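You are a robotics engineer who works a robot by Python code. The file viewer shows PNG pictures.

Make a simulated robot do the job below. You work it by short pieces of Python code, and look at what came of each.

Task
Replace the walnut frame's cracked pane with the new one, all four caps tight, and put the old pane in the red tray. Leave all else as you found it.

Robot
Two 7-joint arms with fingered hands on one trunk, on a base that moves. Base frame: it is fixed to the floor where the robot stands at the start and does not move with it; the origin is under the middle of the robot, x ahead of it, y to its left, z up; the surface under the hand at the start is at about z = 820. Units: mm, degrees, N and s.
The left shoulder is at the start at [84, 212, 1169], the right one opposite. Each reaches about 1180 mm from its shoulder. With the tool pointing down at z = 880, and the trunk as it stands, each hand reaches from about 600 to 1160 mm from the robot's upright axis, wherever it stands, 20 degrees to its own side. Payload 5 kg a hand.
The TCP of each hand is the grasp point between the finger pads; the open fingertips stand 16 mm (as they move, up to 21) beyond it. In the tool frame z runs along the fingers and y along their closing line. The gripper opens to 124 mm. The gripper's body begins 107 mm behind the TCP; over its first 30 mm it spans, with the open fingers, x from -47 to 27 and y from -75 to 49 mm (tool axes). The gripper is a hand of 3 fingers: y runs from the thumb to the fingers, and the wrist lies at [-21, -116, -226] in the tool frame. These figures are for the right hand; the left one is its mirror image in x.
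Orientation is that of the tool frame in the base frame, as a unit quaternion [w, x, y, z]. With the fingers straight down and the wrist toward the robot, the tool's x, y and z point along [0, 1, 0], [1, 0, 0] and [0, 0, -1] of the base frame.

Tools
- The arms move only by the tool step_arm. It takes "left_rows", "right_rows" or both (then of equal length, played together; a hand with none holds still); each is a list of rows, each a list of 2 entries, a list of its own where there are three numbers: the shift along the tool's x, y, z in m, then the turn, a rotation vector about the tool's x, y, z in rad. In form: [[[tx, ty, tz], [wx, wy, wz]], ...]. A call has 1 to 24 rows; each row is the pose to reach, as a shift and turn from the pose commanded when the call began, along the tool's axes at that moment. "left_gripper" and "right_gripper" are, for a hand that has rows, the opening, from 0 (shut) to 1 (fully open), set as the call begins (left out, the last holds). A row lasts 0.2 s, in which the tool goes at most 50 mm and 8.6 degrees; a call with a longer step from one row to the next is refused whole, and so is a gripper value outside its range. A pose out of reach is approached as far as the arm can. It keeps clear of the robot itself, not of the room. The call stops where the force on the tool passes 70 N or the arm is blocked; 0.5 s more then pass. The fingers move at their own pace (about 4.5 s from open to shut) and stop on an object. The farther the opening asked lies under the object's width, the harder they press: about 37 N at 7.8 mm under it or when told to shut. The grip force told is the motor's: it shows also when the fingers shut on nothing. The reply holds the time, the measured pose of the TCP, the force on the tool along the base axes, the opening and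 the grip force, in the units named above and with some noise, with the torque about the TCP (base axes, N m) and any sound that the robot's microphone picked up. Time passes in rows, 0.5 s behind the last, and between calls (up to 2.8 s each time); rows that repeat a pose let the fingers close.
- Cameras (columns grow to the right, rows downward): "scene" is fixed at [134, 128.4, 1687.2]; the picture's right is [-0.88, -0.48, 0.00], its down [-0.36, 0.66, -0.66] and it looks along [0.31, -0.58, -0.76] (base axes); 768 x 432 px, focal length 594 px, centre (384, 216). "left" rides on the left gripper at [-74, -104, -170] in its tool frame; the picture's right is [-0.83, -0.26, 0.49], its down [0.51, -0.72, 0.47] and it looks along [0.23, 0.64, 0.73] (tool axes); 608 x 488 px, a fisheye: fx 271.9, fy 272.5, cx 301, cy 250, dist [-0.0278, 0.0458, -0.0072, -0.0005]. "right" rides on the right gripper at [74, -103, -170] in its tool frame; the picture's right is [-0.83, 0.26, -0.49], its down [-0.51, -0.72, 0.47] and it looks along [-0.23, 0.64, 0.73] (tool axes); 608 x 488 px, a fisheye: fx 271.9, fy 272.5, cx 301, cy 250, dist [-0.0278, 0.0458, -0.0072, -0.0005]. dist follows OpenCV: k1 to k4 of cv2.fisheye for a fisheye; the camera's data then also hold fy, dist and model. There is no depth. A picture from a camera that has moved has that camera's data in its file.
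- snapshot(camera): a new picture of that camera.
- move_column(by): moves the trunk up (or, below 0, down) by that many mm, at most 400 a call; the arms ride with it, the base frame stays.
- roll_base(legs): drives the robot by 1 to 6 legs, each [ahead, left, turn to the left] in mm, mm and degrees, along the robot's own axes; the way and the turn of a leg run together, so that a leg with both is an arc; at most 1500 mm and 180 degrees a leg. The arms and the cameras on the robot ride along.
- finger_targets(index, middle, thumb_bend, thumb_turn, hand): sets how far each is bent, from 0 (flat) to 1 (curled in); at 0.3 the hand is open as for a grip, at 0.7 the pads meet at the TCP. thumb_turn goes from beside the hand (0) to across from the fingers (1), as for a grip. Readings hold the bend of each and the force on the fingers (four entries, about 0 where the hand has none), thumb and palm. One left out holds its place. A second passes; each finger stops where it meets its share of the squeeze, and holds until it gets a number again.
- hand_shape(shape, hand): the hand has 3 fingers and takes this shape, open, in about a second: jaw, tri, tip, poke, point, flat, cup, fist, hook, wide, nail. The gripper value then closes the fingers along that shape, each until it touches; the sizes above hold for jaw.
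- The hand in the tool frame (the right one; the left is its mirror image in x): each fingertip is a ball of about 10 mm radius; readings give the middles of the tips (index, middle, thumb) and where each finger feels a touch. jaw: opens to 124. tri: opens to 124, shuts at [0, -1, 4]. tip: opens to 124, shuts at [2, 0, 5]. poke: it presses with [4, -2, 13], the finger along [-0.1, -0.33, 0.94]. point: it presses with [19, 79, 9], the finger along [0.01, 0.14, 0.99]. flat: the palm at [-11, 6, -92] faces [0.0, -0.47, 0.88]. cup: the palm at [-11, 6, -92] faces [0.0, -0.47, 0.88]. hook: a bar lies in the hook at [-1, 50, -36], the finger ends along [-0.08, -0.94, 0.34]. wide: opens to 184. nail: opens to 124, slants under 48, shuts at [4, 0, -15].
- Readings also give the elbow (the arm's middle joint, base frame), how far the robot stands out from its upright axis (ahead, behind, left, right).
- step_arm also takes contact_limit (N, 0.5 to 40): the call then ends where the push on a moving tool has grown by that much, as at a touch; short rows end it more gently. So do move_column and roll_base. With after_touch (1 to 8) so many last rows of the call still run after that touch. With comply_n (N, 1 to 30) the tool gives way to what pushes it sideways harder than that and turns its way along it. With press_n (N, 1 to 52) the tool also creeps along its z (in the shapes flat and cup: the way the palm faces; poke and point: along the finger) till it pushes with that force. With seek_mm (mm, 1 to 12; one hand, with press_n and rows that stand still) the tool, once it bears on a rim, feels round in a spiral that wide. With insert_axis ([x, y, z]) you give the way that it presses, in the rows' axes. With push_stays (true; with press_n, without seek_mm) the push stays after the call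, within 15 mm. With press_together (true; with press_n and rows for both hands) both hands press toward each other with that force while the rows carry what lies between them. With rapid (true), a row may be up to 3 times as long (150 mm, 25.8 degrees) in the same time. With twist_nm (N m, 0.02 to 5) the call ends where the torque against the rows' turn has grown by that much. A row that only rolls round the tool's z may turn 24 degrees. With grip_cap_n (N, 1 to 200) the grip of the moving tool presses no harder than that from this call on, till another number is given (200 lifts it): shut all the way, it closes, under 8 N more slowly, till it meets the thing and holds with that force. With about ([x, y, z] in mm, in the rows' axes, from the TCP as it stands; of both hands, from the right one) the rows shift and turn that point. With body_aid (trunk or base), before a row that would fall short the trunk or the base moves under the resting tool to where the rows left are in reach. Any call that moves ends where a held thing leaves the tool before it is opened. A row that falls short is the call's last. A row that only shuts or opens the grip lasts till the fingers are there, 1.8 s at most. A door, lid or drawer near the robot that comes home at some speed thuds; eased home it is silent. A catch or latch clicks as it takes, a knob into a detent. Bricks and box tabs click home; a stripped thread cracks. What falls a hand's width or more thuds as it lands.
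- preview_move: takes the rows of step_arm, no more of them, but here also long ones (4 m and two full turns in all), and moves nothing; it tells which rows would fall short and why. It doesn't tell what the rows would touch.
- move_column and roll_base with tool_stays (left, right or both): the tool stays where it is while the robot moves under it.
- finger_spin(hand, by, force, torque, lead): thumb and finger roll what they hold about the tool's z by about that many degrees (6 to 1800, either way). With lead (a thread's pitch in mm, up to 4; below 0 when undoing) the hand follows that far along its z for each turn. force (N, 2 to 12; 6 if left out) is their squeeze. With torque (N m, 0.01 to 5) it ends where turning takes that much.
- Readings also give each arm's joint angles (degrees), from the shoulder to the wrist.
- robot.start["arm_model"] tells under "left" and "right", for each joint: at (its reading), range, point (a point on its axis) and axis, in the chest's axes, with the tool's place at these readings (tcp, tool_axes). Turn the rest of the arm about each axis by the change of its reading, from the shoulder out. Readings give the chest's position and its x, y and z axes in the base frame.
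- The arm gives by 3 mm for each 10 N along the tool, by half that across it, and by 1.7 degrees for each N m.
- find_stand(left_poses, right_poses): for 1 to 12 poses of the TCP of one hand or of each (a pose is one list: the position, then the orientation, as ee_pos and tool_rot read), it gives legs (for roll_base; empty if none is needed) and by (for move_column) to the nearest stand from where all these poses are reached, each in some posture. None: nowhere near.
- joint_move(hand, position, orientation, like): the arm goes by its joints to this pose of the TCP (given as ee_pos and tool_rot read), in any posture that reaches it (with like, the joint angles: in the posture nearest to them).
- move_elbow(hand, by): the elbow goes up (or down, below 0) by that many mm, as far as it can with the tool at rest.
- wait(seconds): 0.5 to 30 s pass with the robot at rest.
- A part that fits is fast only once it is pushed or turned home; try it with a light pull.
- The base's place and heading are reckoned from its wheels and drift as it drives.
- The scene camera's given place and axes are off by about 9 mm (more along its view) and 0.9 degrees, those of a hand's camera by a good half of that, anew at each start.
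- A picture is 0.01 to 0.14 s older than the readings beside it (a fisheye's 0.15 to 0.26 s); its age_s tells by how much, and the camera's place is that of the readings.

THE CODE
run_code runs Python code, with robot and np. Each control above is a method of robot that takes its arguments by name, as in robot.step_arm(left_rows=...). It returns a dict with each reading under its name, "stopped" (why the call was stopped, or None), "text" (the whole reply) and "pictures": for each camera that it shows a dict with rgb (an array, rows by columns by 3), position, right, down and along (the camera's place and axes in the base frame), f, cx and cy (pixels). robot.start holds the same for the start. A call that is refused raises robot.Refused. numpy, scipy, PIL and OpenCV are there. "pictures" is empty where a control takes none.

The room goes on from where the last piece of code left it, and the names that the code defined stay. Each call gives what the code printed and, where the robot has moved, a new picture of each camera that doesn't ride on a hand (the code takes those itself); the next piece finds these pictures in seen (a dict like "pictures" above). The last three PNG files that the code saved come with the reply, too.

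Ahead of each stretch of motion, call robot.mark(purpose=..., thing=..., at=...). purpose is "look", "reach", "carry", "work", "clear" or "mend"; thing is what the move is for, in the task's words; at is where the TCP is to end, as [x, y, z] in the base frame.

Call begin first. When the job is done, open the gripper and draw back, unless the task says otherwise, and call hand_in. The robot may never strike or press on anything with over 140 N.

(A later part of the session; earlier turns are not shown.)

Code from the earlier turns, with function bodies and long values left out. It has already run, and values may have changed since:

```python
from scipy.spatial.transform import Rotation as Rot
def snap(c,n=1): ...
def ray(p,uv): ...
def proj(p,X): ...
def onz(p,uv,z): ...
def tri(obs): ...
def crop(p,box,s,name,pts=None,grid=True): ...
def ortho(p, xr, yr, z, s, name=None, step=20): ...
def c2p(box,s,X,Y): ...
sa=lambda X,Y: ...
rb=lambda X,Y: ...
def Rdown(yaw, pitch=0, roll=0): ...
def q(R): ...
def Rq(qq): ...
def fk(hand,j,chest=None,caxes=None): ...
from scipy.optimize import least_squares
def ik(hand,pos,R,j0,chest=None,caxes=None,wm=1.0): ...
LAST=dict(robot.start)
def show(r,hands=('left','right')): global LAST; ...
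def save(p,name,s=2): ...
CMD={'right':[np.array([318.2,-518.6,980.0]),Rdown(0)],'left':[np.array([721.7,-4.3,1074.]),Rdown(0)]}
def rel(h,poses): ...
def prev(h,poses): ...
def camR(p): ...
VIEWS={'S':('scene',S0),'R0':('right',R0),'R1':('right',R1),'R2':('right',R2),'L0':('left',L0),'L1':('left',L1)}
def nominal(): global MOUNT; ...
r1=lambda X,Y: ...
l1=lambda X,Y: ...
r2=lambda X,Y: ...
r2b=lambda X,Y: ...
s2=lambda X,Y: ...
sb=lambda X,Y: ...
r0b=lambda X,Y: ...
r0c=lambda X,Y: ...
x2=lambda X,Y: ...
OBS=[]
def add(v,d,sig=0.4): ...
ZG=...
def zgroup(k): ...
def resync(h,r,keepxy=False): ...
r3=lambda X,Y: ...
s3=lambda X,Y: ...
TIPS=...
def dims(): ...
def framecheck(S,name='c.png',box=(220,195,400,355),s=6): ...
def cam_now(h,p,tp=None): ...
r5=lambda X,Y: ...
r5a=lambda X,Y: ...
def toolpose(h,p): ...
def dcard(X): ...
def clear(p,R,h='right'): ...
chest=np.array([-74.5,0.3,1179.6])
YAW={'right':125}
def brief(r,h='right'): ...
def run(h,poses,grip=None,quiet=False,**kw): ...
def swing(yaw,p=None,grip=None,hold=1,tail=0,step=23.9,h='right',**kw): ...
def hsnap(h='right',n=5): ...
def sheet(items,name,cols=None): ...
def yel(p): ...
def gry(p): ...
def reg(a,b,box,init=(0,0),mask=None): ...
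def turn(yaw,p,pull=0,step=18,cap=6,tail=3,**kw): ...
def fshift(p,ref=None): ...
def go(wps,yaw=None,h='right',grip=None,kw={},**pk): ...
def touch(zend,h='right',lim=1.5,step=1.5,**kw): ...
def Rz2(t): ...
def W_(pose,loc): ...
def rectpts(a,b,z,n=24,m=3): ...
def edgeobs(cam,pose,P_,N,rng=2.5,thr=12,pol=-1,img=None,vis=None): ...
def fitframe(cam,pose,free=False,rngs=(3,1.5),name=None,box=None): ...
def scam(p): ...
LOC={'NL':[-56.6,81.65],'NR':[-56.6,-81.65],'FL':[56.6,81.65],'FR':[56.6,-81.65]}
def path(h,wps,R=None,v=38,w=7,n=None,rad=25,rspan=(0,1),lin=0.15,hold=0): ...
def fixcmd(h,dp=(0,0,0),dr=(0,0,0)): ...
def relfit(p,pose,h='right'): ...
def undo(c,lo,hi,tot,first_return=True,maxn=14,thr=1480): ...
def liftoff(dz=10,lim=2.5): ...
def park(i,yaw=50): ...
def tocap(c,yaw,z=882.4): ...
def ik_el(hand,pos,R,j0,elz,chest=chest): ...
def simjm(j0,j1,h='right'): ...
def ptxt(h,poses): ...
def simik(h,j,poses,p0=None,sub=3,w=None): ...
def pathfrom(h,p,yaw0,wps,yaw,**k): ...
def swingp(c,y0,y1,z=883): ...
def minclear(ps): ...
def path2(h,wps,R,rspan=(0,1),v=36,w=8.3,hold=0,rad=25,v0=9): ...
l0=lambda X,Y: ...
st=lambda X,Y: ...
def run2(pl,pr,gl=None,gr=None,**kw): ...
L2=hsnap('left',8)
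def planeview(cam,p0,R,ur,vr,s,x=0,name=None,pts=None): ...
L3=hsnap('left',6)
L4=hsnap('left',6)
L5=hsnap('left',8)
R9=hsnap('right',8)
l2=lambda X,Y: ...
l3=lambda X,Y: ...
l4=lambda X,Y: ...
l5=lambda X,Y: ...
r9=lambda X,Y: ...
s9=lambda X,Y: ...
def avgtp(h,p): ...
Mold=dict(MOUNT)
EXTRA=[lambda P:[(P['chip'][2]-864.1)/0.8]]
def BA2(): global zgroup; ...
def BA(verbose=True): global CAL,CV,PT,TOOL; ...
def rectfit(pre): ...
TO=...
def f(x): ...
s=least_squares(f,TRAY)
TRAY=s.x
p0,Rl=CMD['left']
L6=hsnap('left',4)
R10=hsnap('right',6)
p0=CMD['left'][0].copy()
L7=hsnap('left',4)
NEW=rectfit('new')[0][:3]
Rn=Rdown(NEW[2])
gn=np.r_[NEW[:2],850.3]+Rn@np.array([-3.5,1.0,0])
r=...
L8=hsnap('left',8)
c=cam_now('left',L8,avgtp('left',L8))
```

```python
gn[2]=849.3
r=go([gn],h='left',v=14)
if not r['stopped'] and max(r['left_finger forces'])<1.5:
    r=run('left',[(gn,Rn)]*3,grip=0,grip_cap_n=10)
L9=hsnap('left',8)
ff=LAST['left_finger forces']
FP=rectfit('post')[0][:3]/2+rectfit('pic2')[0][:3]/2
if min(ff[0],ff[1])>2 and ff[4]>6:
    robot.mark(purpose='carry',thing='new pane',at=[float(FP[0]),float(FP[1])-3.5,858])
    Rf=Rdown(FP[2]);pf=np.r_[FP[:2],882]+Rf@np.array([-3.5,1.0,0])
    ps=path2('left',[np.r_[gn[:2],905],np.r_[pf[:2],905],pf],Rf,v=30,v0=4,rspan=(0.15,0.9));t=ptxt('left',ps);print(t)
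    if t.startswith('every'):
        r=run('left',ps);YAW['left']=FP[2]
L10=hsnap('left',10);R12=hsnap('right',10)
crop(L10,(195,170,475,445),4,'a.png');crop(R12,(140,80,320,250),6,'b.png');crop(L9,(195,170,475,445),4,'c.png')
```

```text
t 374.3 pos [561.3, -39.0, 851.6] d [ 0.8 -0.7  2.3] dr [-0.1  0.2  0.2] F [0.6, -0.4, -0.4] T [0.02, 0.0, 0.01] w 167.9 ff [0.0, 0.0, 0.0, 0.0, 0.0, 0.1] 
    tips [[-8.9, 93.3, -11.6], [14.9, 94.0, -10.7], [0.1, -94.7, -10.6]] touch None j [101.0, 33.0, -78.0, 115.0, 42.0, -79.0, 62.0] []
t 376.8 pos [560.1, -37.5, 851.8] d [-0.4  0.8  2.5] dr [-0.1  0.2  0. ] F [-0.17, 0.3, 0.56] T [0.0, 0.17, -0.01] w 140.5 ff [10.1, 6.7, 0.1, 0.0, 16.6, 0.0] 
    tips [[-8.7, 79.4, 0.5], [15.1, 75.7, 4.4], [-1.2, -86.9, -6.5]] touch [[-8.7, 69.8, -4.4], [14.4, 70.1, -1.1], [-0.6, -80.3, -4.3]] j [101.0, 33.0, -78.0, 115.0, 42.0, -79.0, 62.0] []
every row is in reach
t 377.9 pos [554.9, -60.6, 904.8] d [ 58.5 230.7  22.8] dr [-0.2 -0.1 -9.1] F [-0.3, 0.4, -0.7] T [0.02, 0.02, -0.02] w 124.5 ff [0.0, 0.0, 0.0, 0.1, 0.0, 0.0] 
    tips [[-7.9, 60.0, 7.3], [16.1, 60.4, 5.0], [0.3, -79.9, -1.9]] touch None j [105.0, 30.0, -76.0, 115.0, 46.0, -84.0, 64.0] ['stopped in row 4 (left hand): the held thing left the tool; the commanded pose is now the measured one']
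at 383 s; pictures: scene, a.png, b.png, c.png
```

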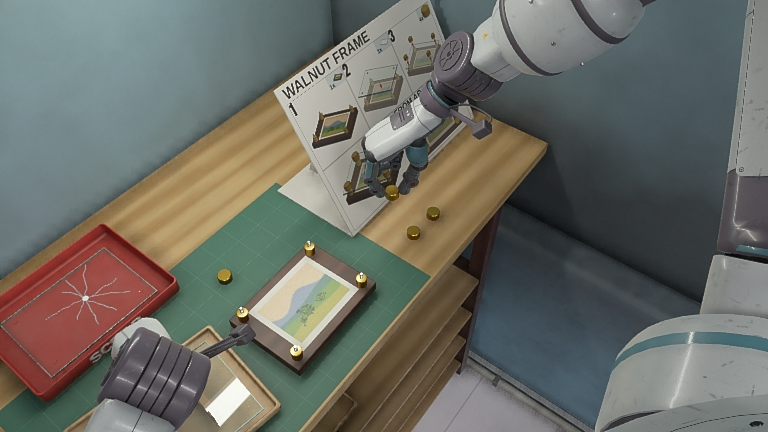

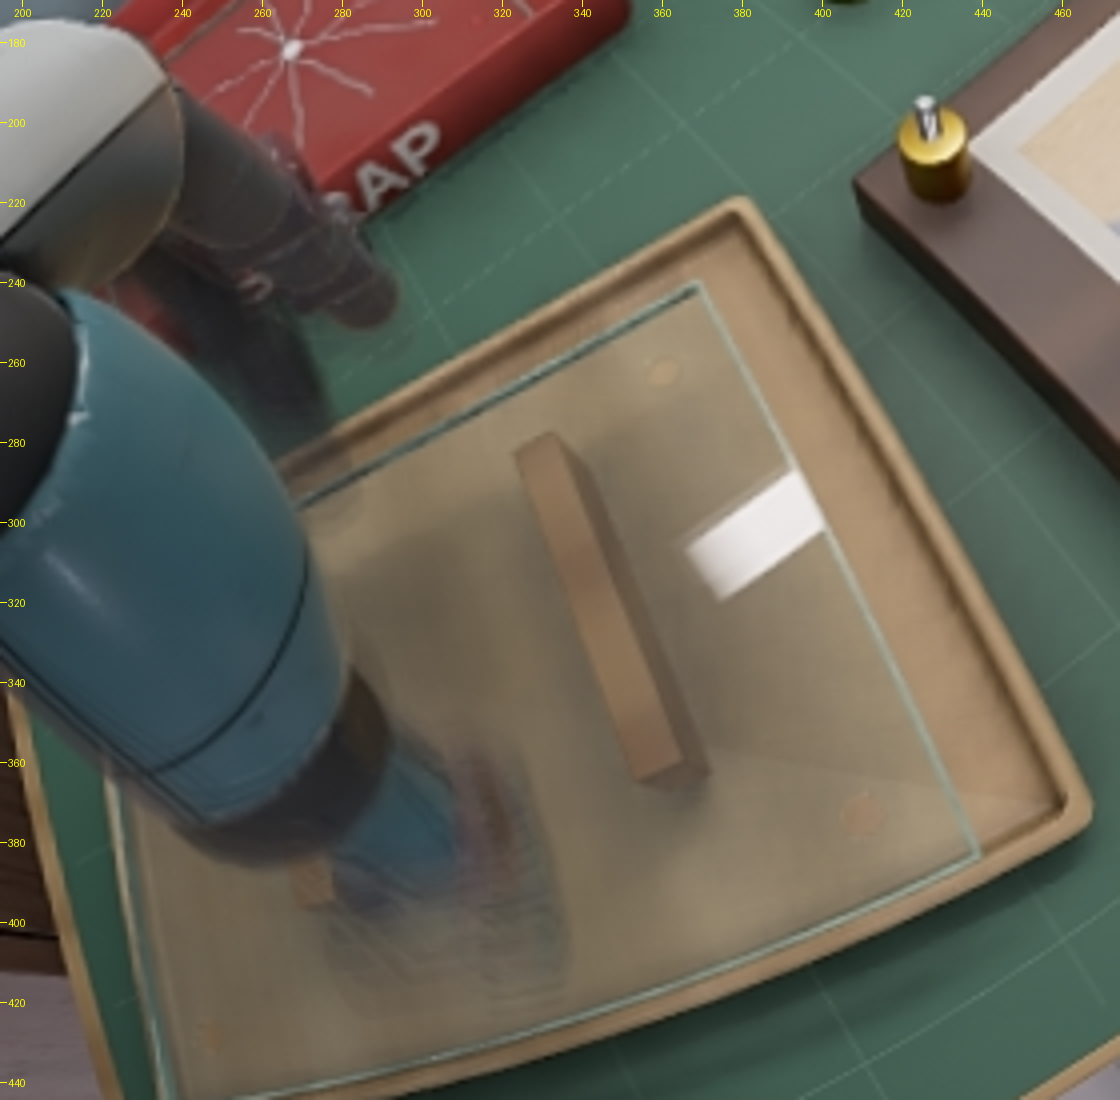

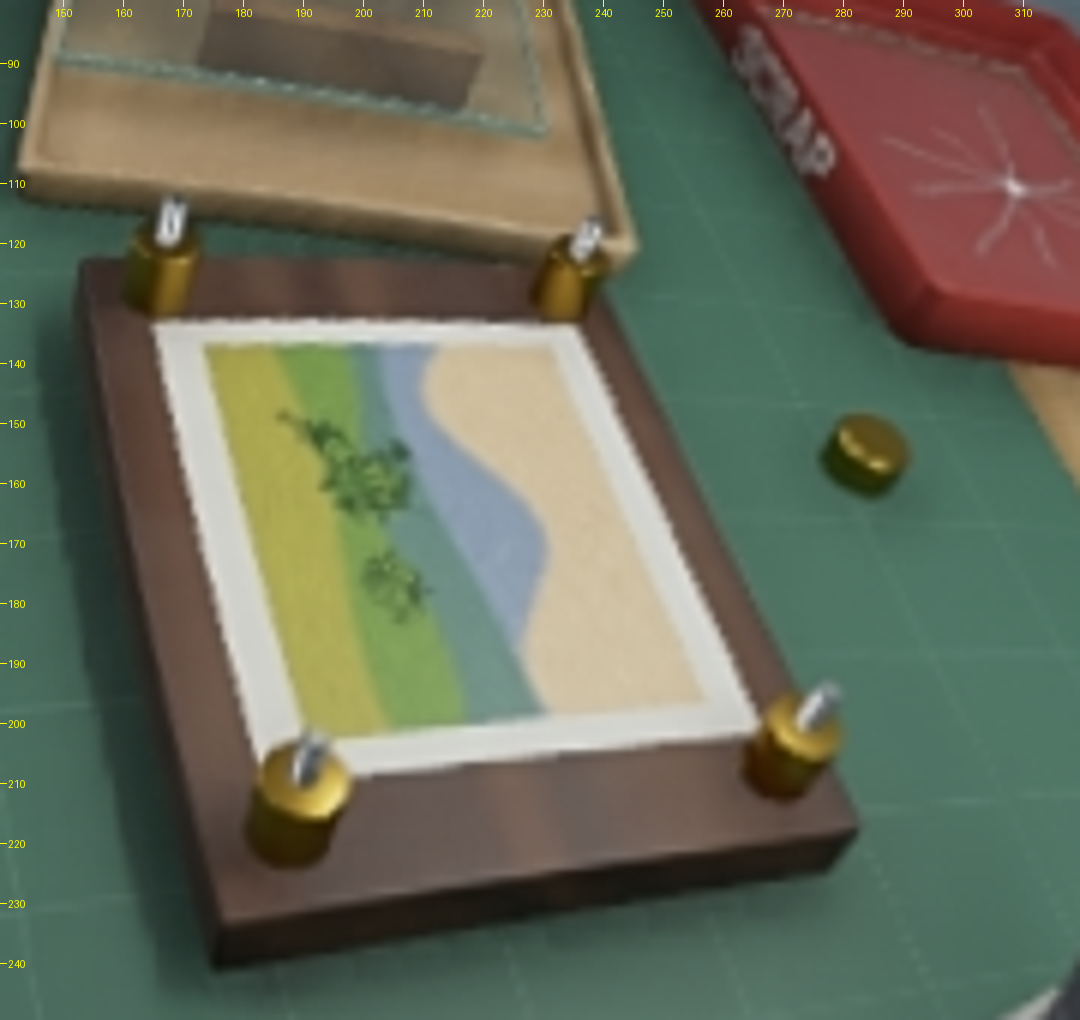

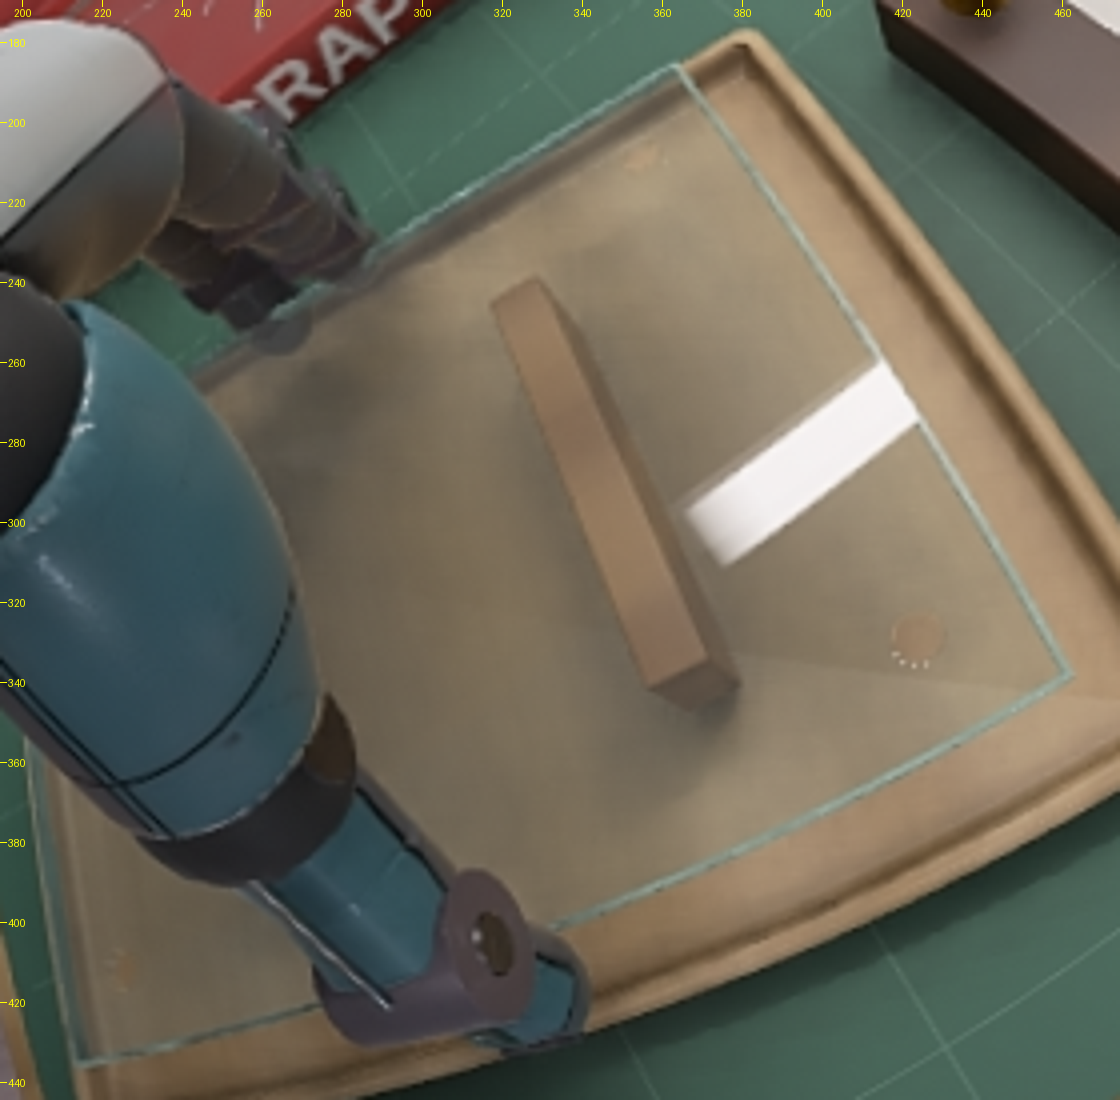

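```python
print([l for l in LAST['text'].split('\n') if not l.startswith(('left_','right_'))])
CMD['left']=[np.array(LAST['left_ee_pos']),Rq(LAST['left_tool_rot'])]
L11=hsnap('left',8);R13=hsnap('right',8);S13=snap('scene',8)
a,Ra,b,Rb=toolpose('left',L11);print(a,b,np.degrees(np.arctan2(Ra[1,1],Ra[0,1])))
CMD['left']=[(a+b)/2,Ra];YAW['left']=np.degrees(np.arctan2(Ra[1,1],Ra[0,1]));L11['cmd']=tuple(CMD['left'])
crop(L11,(200,205,485,475),4,'a.png');crop(R13,(130,0,290,130),8,'b.png')
```

```text
['t: 377.9', "left joints allow a turn about the tool's z of: [220.0, -110.0]", 'trunk travel left (down, up): [-362.0, 201.0]', 'robot x, y, heading: [-141.4, 0.4, -0.1]', 'stands out: [794.0, 282.0, 502.0, 701.0]', 'chest position: [-75.1, -2.1, 1178.9]', 'chest axes: [[0.8487, 0.0009, -0.5289], [-0.0005, 1.0, 0.0008], [0.5289, -0.0004, 0.8487]]', 'stopped in row 4 (left hand): the held thing left the tool; the commanded pose is now the measured one']
[557.25 -59.87 906.33] [554.9 -60.6 904.8] -17.253188089246766
at 387 s; pictures: a.png, b.png
```

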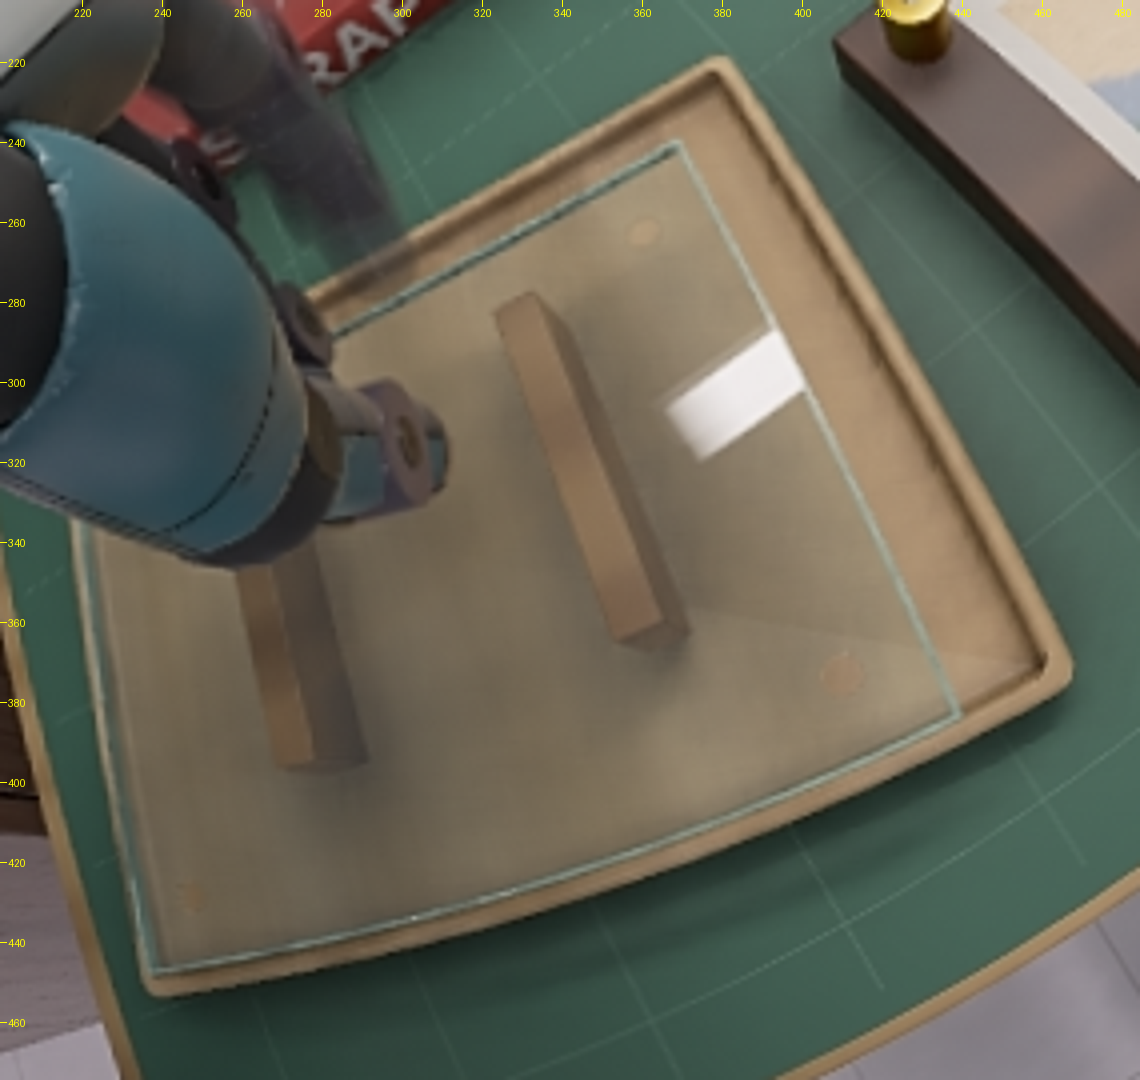

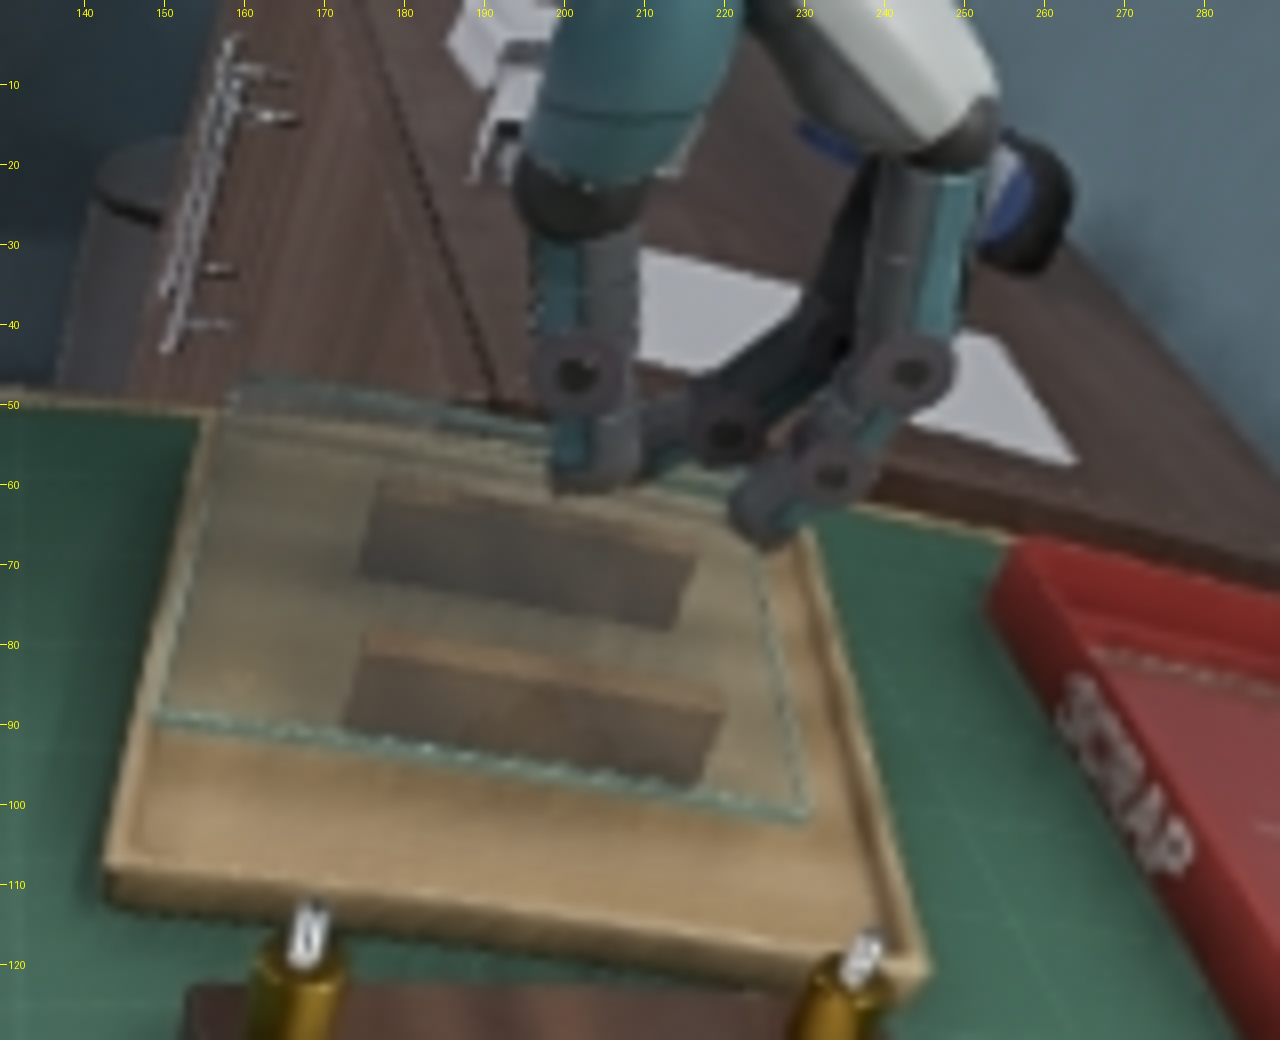

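```python
MP={'FR':[74.6,-99.6,-0.4],'NR':[-74.6,-99.6,-0.4],'NL':[-74.6,99.6,-0.4],'FL':[74.6,99.6,-0.4],'hFR':[57,-82,-2],'hNR':[-57,-82,-2],'hNL':[-57,82,-2]}
def pnp(obs,x0,flat=False):
    def T(x): return x[:3],Rot.from_euler('ZYX',[x[3],0,0] if flat else x[3:6],degrees=True).as_matrix()
    def f(x):
        p,R=T(x);return np.concatenate([proj(c,p+R@MP[k])-uv for c,k,uv in obs])
    s=least_squares(f,x0[:4] if flat else x0);return s.x,np.round(np.abs(s.fun).max(),2)
def ob(c,d): return [(c,k,uv) for k,uv in d.items()]
def lcam(p): return cam_now('left',p,avgtp('left',p))
l11=lambda X,Y:c2p((200,205),4,X,Y);r13=lambda X,Y:c2p((130,0),8,X,Y)
D={'L3':(L3,{'FR':l3(502,243),'NR':l3(799,696),'NL':l3(53,993)}),
'L4':(L4,{'FR':l4(674,51),'NR':l4(1067,658),'NL':l4(74,1047)}),
'L5':(L5,{'FR':l5(719,80),'NR':l5(1105,677),'NL':l5(101,1066),'hNR':l5(953,639),'hNL':l5(150,970),'hFR':l5(681,166)}),
'L8':(L8,{'FR':l4(713,141),'NR':l4(1050,705),'NL':l4(172,1050),'hNR':l4(922,666),'hFR':l4(681,233)}),
'L9':(L9,{'FR':l4(678,63),'NR':l4(1071,676),'NL':l4(80,1065),'hNR':l4(917,637),'hFR':l4(640,157)}),
'L11':(L11,{'FR':l11(678,141),'NR':l11(959,715),'NL':l11(152,972),'hNR':l11(841,676),'hFR':l11(643,233),'hNL':l11(196,897)})}
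for k,(p,d) in D.items():
    c=lcam(p);tp,Rt=c['tool'];x0=np.r_[tp[:2],tp[2]-(5 if k!='L11' else 50),-12,0,0]
    for flat in (True,False):
        x,e=pnp(ob(c,d),x0,flat);print(k,x,e,'in tool',Rt.T@(x[:3]-tp))
print(pnp(ob(lcam(L11),D['L11'][1])+ob(CV['R9'],{'FR':r13(808,811),'NR':r13(155,712)}),np.r_[545,-30,855,-18],True))
```

```text
L3 [ 495.24 -288.75  864.06   -8.17] 0.22 in tool [ 1.31 -0.47 -5.79]
L3 [ 495.36 -288.95  864.04   -8.06   -0.74    0.75] 0.22 in tool [ 1.12 -0.32 -5.77]
L4 [ 493.95 -288.58  890.79   -8.32] 0.26 in tool [ 1.44 -1.42 -4.55]
L4 [ 494.05 -288.75  890.77   -8.24   -0.58    0.62] 0.26 in tool [ 1.29 -1.3  -4.52]
L5 [ 825.85 -110.63  878.37  -10.28] 3.01 in tool [ 1.81 -1.31 -5.78]
L5 [ 826.18 -111.08  877.9    -9.88    0.42    1.59] 0.81 in tool [ 1.43 -0.9  -5.31]
L8 [560.13 -34.95 853.35 -17.71] 0.86 in tool [ 3.33 -2.01 27.4 ]
L8 [560.02 -34.8  853.35 -17.81   0.11  -0.64] 0.75 in tool [ 3.43 -2.16 27.39]
L9 [557.25 -34.92 854.51 -17.49] 0.75 in tool [ 2.39 -4.38 -3.58]
L9 [556.97 -34.63 854.59 -17.7    1.11  -1.39] 0.73 in tool [ 2.57 -4.74 -3.65]
L11 [546.94 -31.23 856.3  -18.26] 0.44 in tool [ 25.16 -17.43  49.13]
L11 [546.73 -31.24 856.61 -18.35   1.1   -1.21] 0.33 in tool [ 25.09 -17.62  48.83]
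(array([546.86, -31.21, 856.48, -18.26]), np.float64(0.54))
at 387 s; pictures: none, as the robot has not moved
```

```python
tp,Rt=lcam(L11)['tool'];x,_=pnp(ob(lcam(L11),D['L11'][1]),np.r_[545,-30,855,-18],True)
Rn=Rdown(x[3]);gn=x[:3]-Rn@np.array([2.5,2.0,-9.0]);print(gn)
robot.mark(purpose='mend',thing='new pane',at=[float(v) for v in gn])
r=go([np.r_[gn[:2],886]],yaw=x[3],h='left',grip=170/184,n=16)
if r['left_gripper_width']<165: r=run('left',[tuple(CMD['left'])]*1,grip=170/184)
L12=hsnap('left',6);c=lcam(L12)
crop(L12,(195,170,475,445),4,'a.png',[proj(c,W_([*x[:2],x[3]],np.array(MP[k])+[0,0,x[2]])) for k in MP])
```

```text
[544.25 -32.98 847.3 ]
t 392.7 pos [543.3, -31.3, 885.1] d [-1.   1.7 -0.9] dr [-0.3 -0.   0. ] F [0.0, 0.2, 0.9] T [0.0, -0.03, 0.03] w 170.6 ff [0.1, 0.0, 0.0, 0.0, 0.1, 0.0] 
    tips [[-9.0, 93.5, -13.0], [16.6, 95.0, -10.7], [0.9, -96.0, -13.3]] touch None j [103.0, 34.0, -76.0, 118.0, 45.0, -82.0, 62.0] []
at 393 s; pictures: scene, a.png
```

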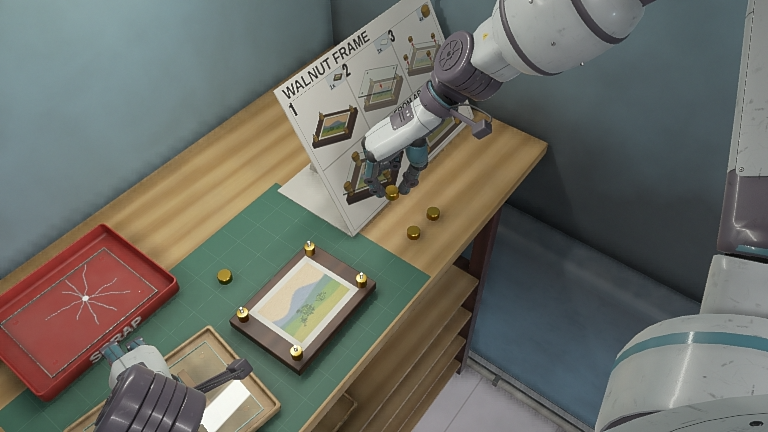

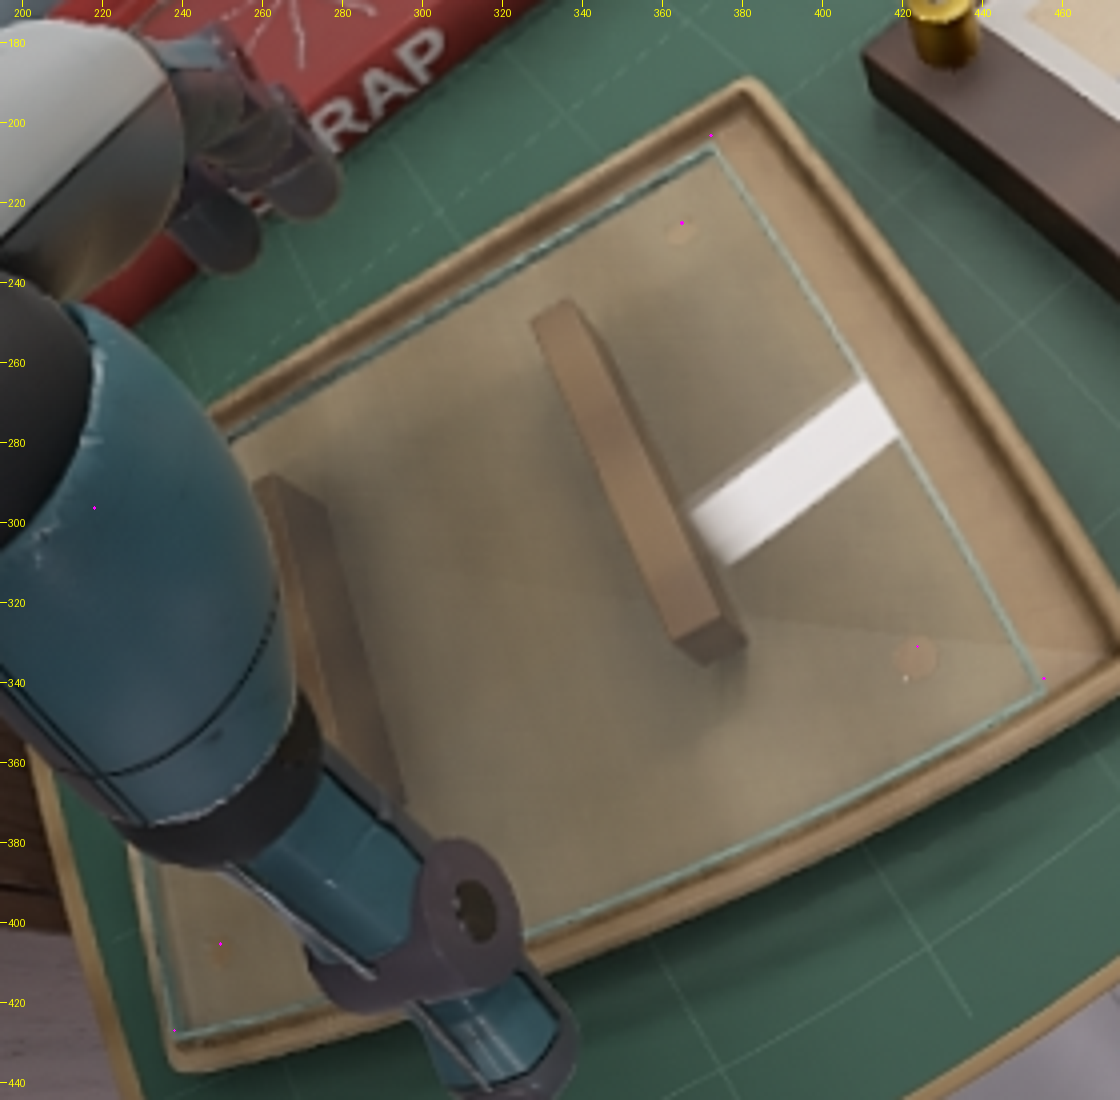

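```python
D['L12']=(L12,{'FR':l4(714,147),'NR':l4(1044,690),'NL':l4(176,1040),'hNR':l4(917,659),'hFR':l4(680,233),'hNL':l4(220,957)})
c=lcam(L12);tp,Rt=c['tool'];x,e=pnp(ob(c,D['L12'][1]),np.r_[545,-30,855,-18],True);it=Rt.T@(x[:3]-tp);print(x,e,it,tp)
CMD['left']=[tp.copy(),Rt.copy()]
Rn=Rdown(x[3]);gn=x[:3]-Rn@np.array([2.5,2.0,-9.0]);print(gn)
r=go([gn],yaw=x[3],h='left',v=14)
if not r['stopped'] and max(r['left_finger forces'])<1.5:
    r=run('left',[(gn,Rn)]*4,grip=0,grip_cap_n=7.5)
L13=hsnap('left',8);R14=hsnap('right',8);c=lcam(L13);print(LAST['left_grasp_force'],LAST['left_bend'])
crop(L13,(195,170,475,445),4,'a.png',[proj(c,W_([*x[:2],x[3]],np.array(MP[k])+[0,0,x[2]])) for k in MP])
planeview(dict(CV['R9'],rgb=R14['rgb']),*CMD['left'],(-130,130),(-110,60),5,x=-5,name='b.png',pts=LAST['left_fingertips']+list(LAST.get('left_touch') or []))
```

```text
[545.24 -29.42 855.44 -18.11] 0.86 [ 3.43  0.32 30.3 ] [543.85 -32.44 885.75]
[542.56 -31.17 846.44]
t 394.0 pos [541.5, -30.5, 844.3] d [-1.1  0.7 -2.1] dr [ 0.2  0.3 -0.1] F [-0.6, 0.1, 0.4] T [-0.01, 0.0, 0.04] w 170.6 ff [0.1, 0.0, 0.0, 0.0, 0.0, 0.1] 
    tips [[-9.0, 93.5, -13.0], [16.6, 95.0, -10.7], [0.9, -96.0, -13.3]] touch None j [101.0, 34.0, -78.0, 118.0, 42.0, -80.0, 63.0] []
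t 396.4 pos [541.7, -30.2, 846.9] d [-0.9  1.   0.5] dr [ 0.1  0.1 -0.1] F [-0.02, 0.01, 0.57] T [-0.04, -0.08, -0.05] w 149.0 ff [5.4, 0.5, 0.0, 0.0, 5.5, 0.1] 
    tips [[-8.5, 83.0, -3.3], [16.0, 83.1, -2.8], [-0.1, -84.8, -4.5]] touch [[-8.9, 74.7, -10.0], [15.3, 75.6, -6.0], [1.2, -75.5, -10.1]] j [101.0, 34.0, -78.0, 118.0, 42.0, -80.0, 63.0] []
7.4 [0.25, 0.25, 0.0, 1.0]
at 396 s; pictures: scene, a.png, b.png
```

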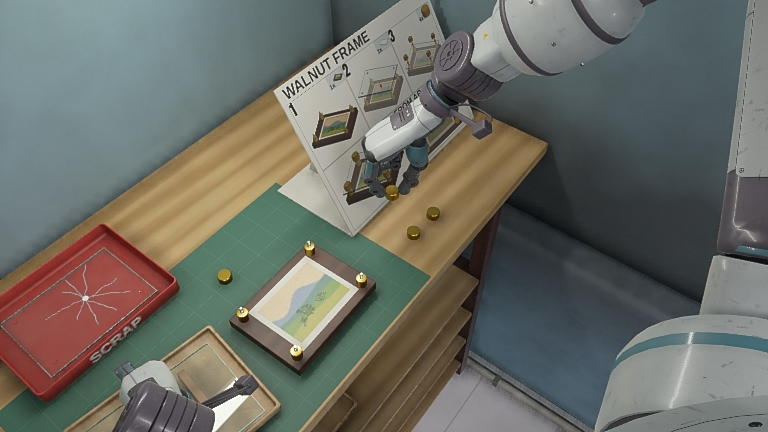

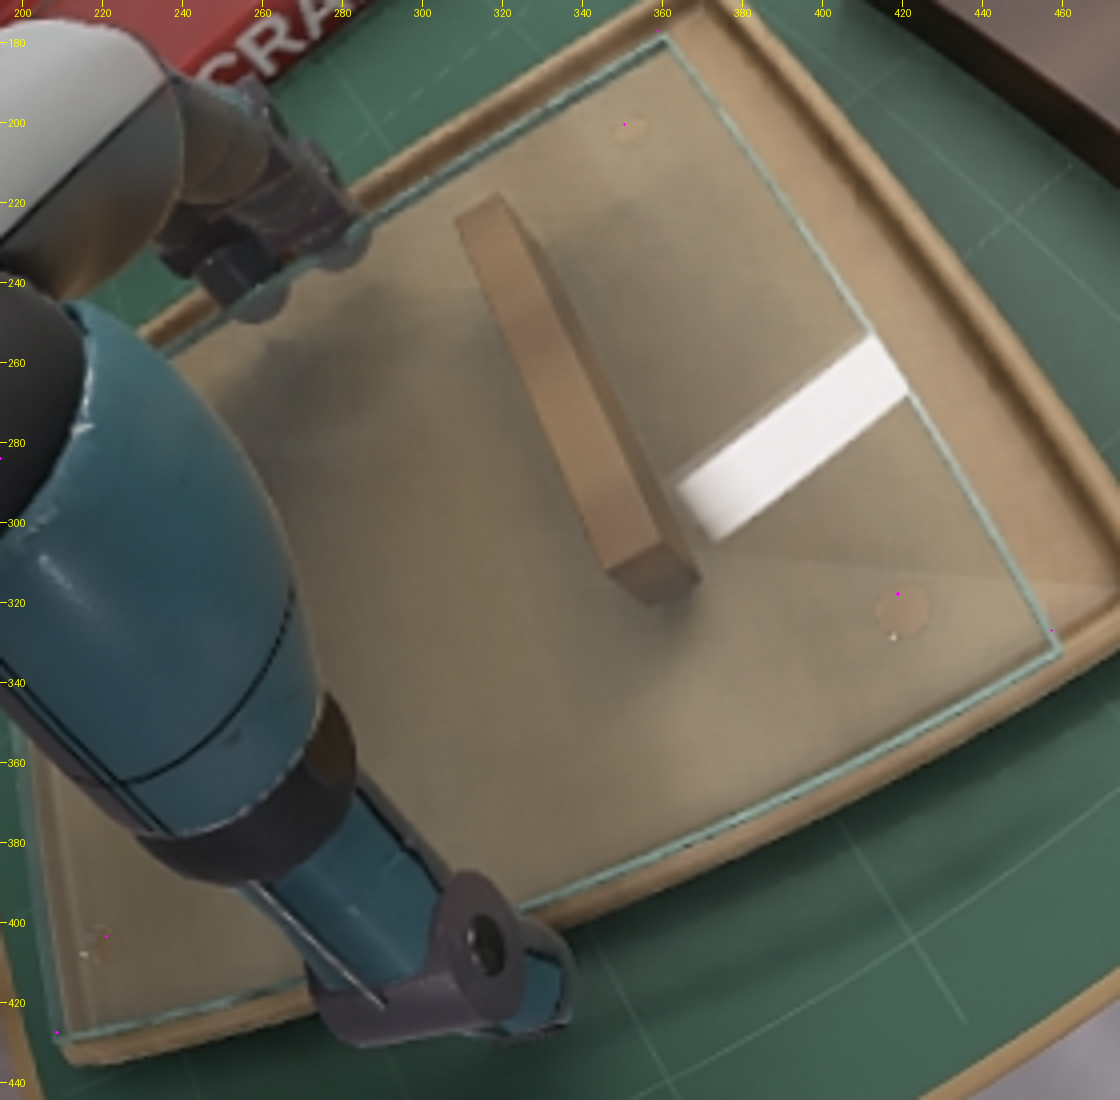

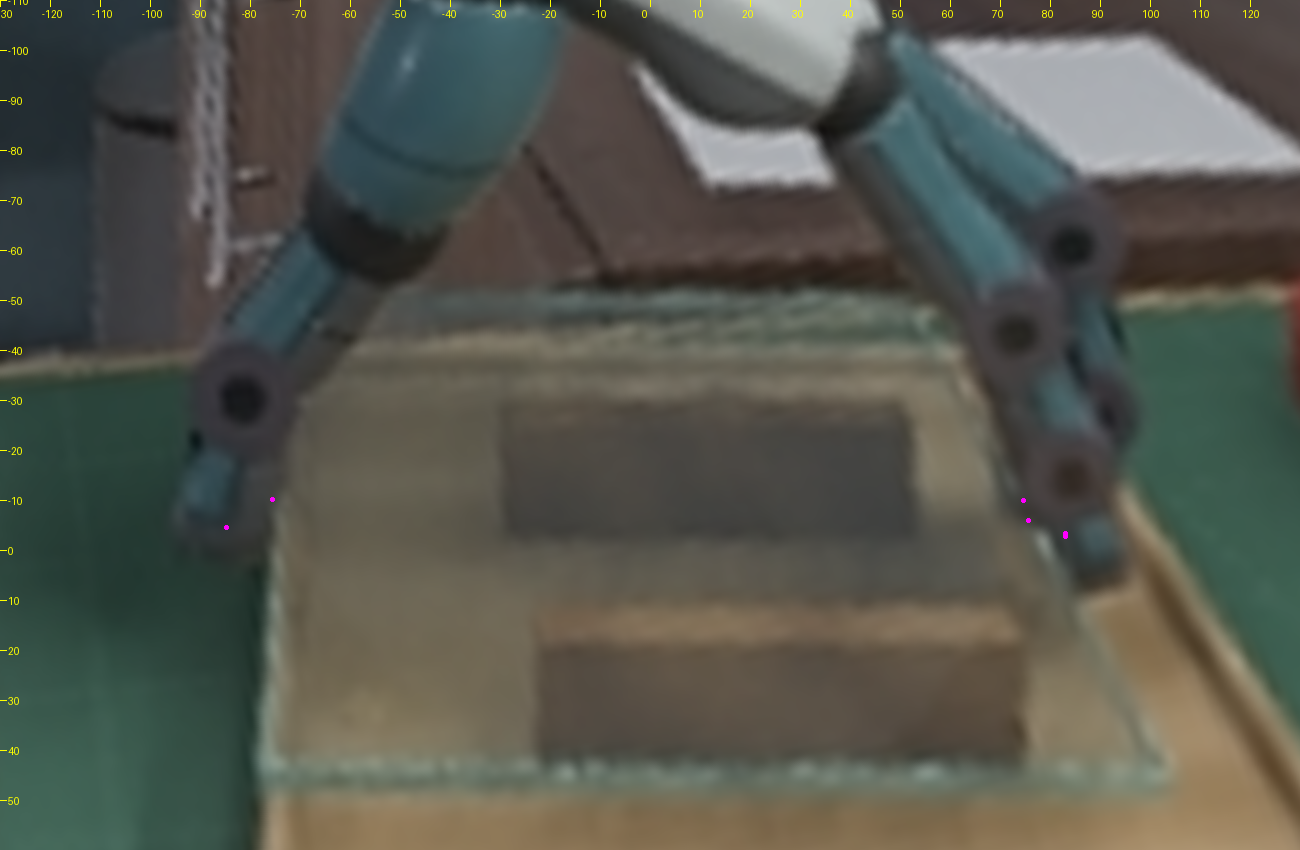

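```python
robot.mark(purpose='carry',thing='new pane',at=[float(FP[0]),float(FP[1])-3,854])
r=run('left',[(gn+[0,0,d],Rn) for d in (0,0.7,1.8,3.2,5,7,9.5,12)],grip=0,grip_cap_n=10)
L14=hsnap('left',8);R15=hsnap('right',8);print(LAST['left_grasp_force'],LAST['left_bend'])
crop(L14,(195,170,475,445),4,'a.png')
planeview(dict(CV['R9'],rgb=R15['rgb']),*CMD['left'],(-130,130),(-110,60),4,x=-5,name='b.png',pts=LAST['left_fingertips']+list(LAST.get('left_touch') or []))
```

```text
t 398.4 pos [542.3, -31.7, 857.2] d [-0.3 -0.5 -1.2] dr [ 0.1  0.2 -0. ] F [0.2, 0.1, -1.5] T [0.0, 0.02, 0.01] w 147.2 ff [7.6, 1.7, 0.0, 0.0, 9.2, 0.1] 
    tips [[-9.1, 83.0, -2.4], [15.8, 81.5, -2.9], [-0.4, -84.0, -5.4]] touch [[-9.5, 74.2, -7.7], [16.3, 74.1, -4.9], [0.3, -75.9, -8.9]] j [102.0, 34.0, -78.0, 118.0, 43.0, -81.0, 63.0] []
10.0 [0.25, 0.26, 0.0, 1.0]
at 398 s; pictures: scene, a.png, b.png
```

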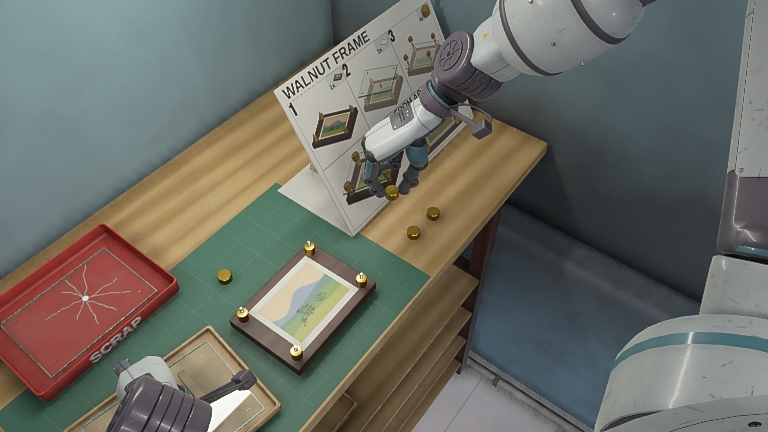

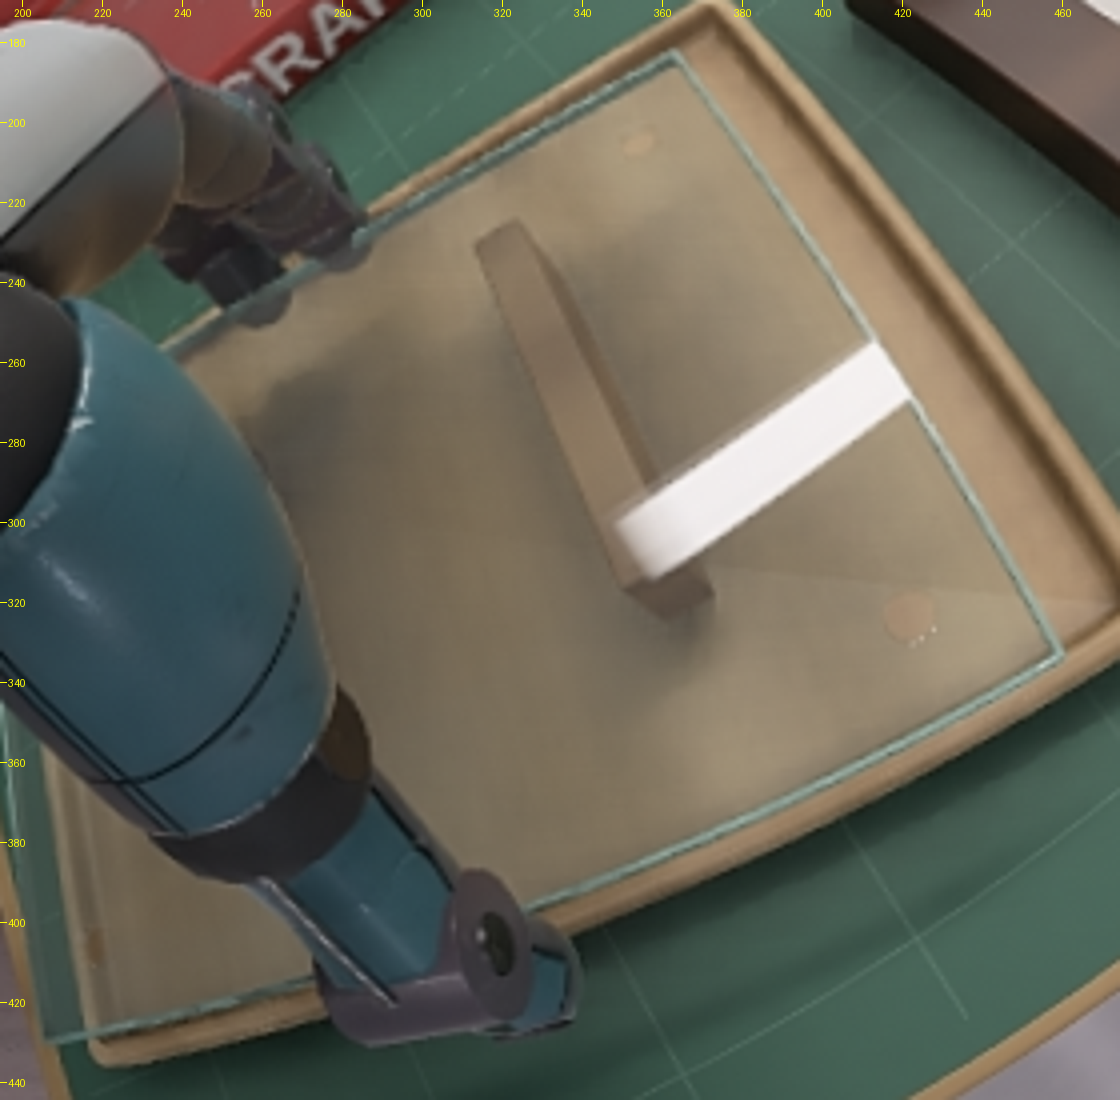

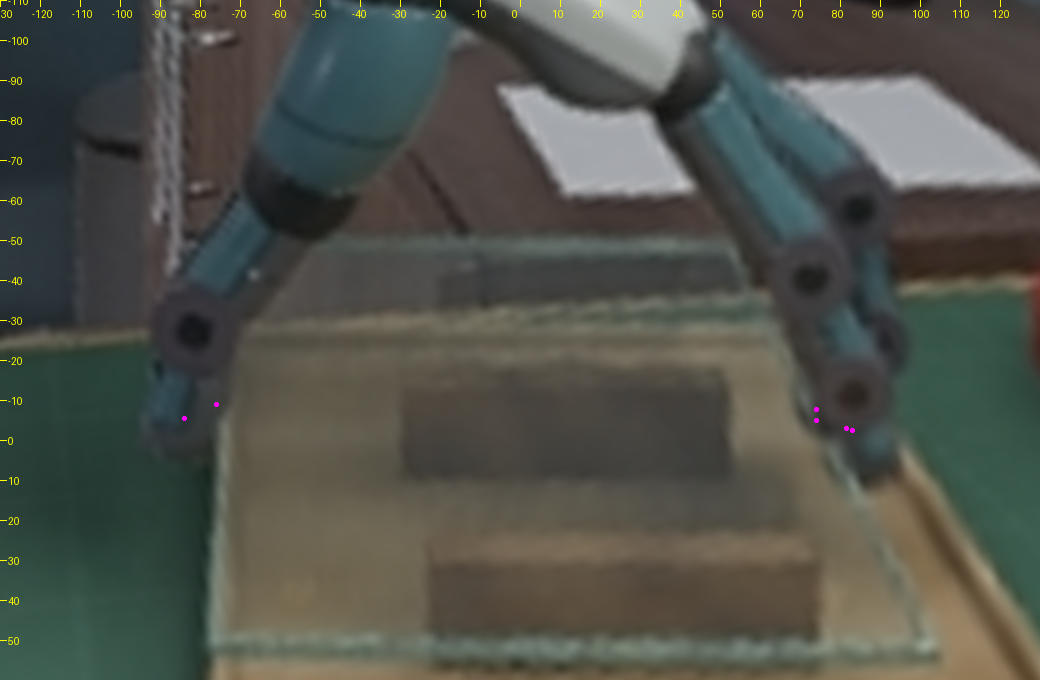

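```python
D['L14']=(L14,{'FR':l4(675,50),'NR':l4(1062,656),'NL':l4(47,1044),'hNR':l4(910,616),'hFR':l4(637,143)})
c=lcam(L14);tp,Rt=c['tool'];x,e=pnp(ob(c,D['L14'][1]),np.r_[545,-30,865,-18,0,0])
def inhand(x,tp,Rt): return Rt.T@(x[:3]-tp),Rt.T@Rot.from_euler('ZYX',x[3:6],degrees=True).as_matrix()
def toolfor(ih,p,yaw):
    Rt=Rot.from_euler('z',yaw,degrees=True).as_matrix()@ih[1].T;return np.array(p)-Rt@ih[0],Rt
ih=inhand(x,tp,Rt);print(x,e,ih[0],FP)
pf,Rf=toolfor(ih,np.r_[FP[:2],884],FP[2]);print(pf,np.degrees(Rot.from_matrix(Rf@Rdown(FP[2]).T).as_rotvec()))
ps=path2('left',[np.r_[gn[:2],897],np.r_[pf[:2],897],pf],Rf,v=26,v0=4,rspan=(0.1,0.9));t=ptxt('left',ps);print(len(ps),t)
if t.startswith('every'):
    r=run('left',ps);YAW['left']=FP[2]
L15=hsnap('left',10);R16=hsnap('right',10)
crop(L15,(195,170,475,445),4,'a.png');crop(R16,(140,85,320,250),7,'b.png')
```

```text
[542.7  -29.56 866.51 -18.36   0.54   1.87] 0.5 [ 1.68 -0.68 -8.  ] [ 495.95 -287.66   -8.18]
[ 496.39 -289.68  876.06] [-1.83 -0.02  0.15]
15 every row is in reach
t 401.8 pos [496.7, -288.8, 873.2] d [ 0.3  0.9 -2.9] dr [0.1 0.1 0. ] F [-0.2, 0.0, -1.8] T [-0.02, 0.03, 0.03] w 146.4 ff [7.6, 2.3, 0.1, 0.0, 9.9, 0.1] 
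    tips [[-7.7, 83.2, -2.2], [16.0, 82.0, -1.8], [-0.4, -84.0, -5.4]] touch [[-9.5, 75.3, -8.1], [15.9, 75.4, -4.8], [-0.4, -74.9, -9.0]] j [104.0, 2.0, -82.0, 101.0, 36.0, -96.0, 83.0] []
at 402 s; pictures: scene, a.png, b.png
```

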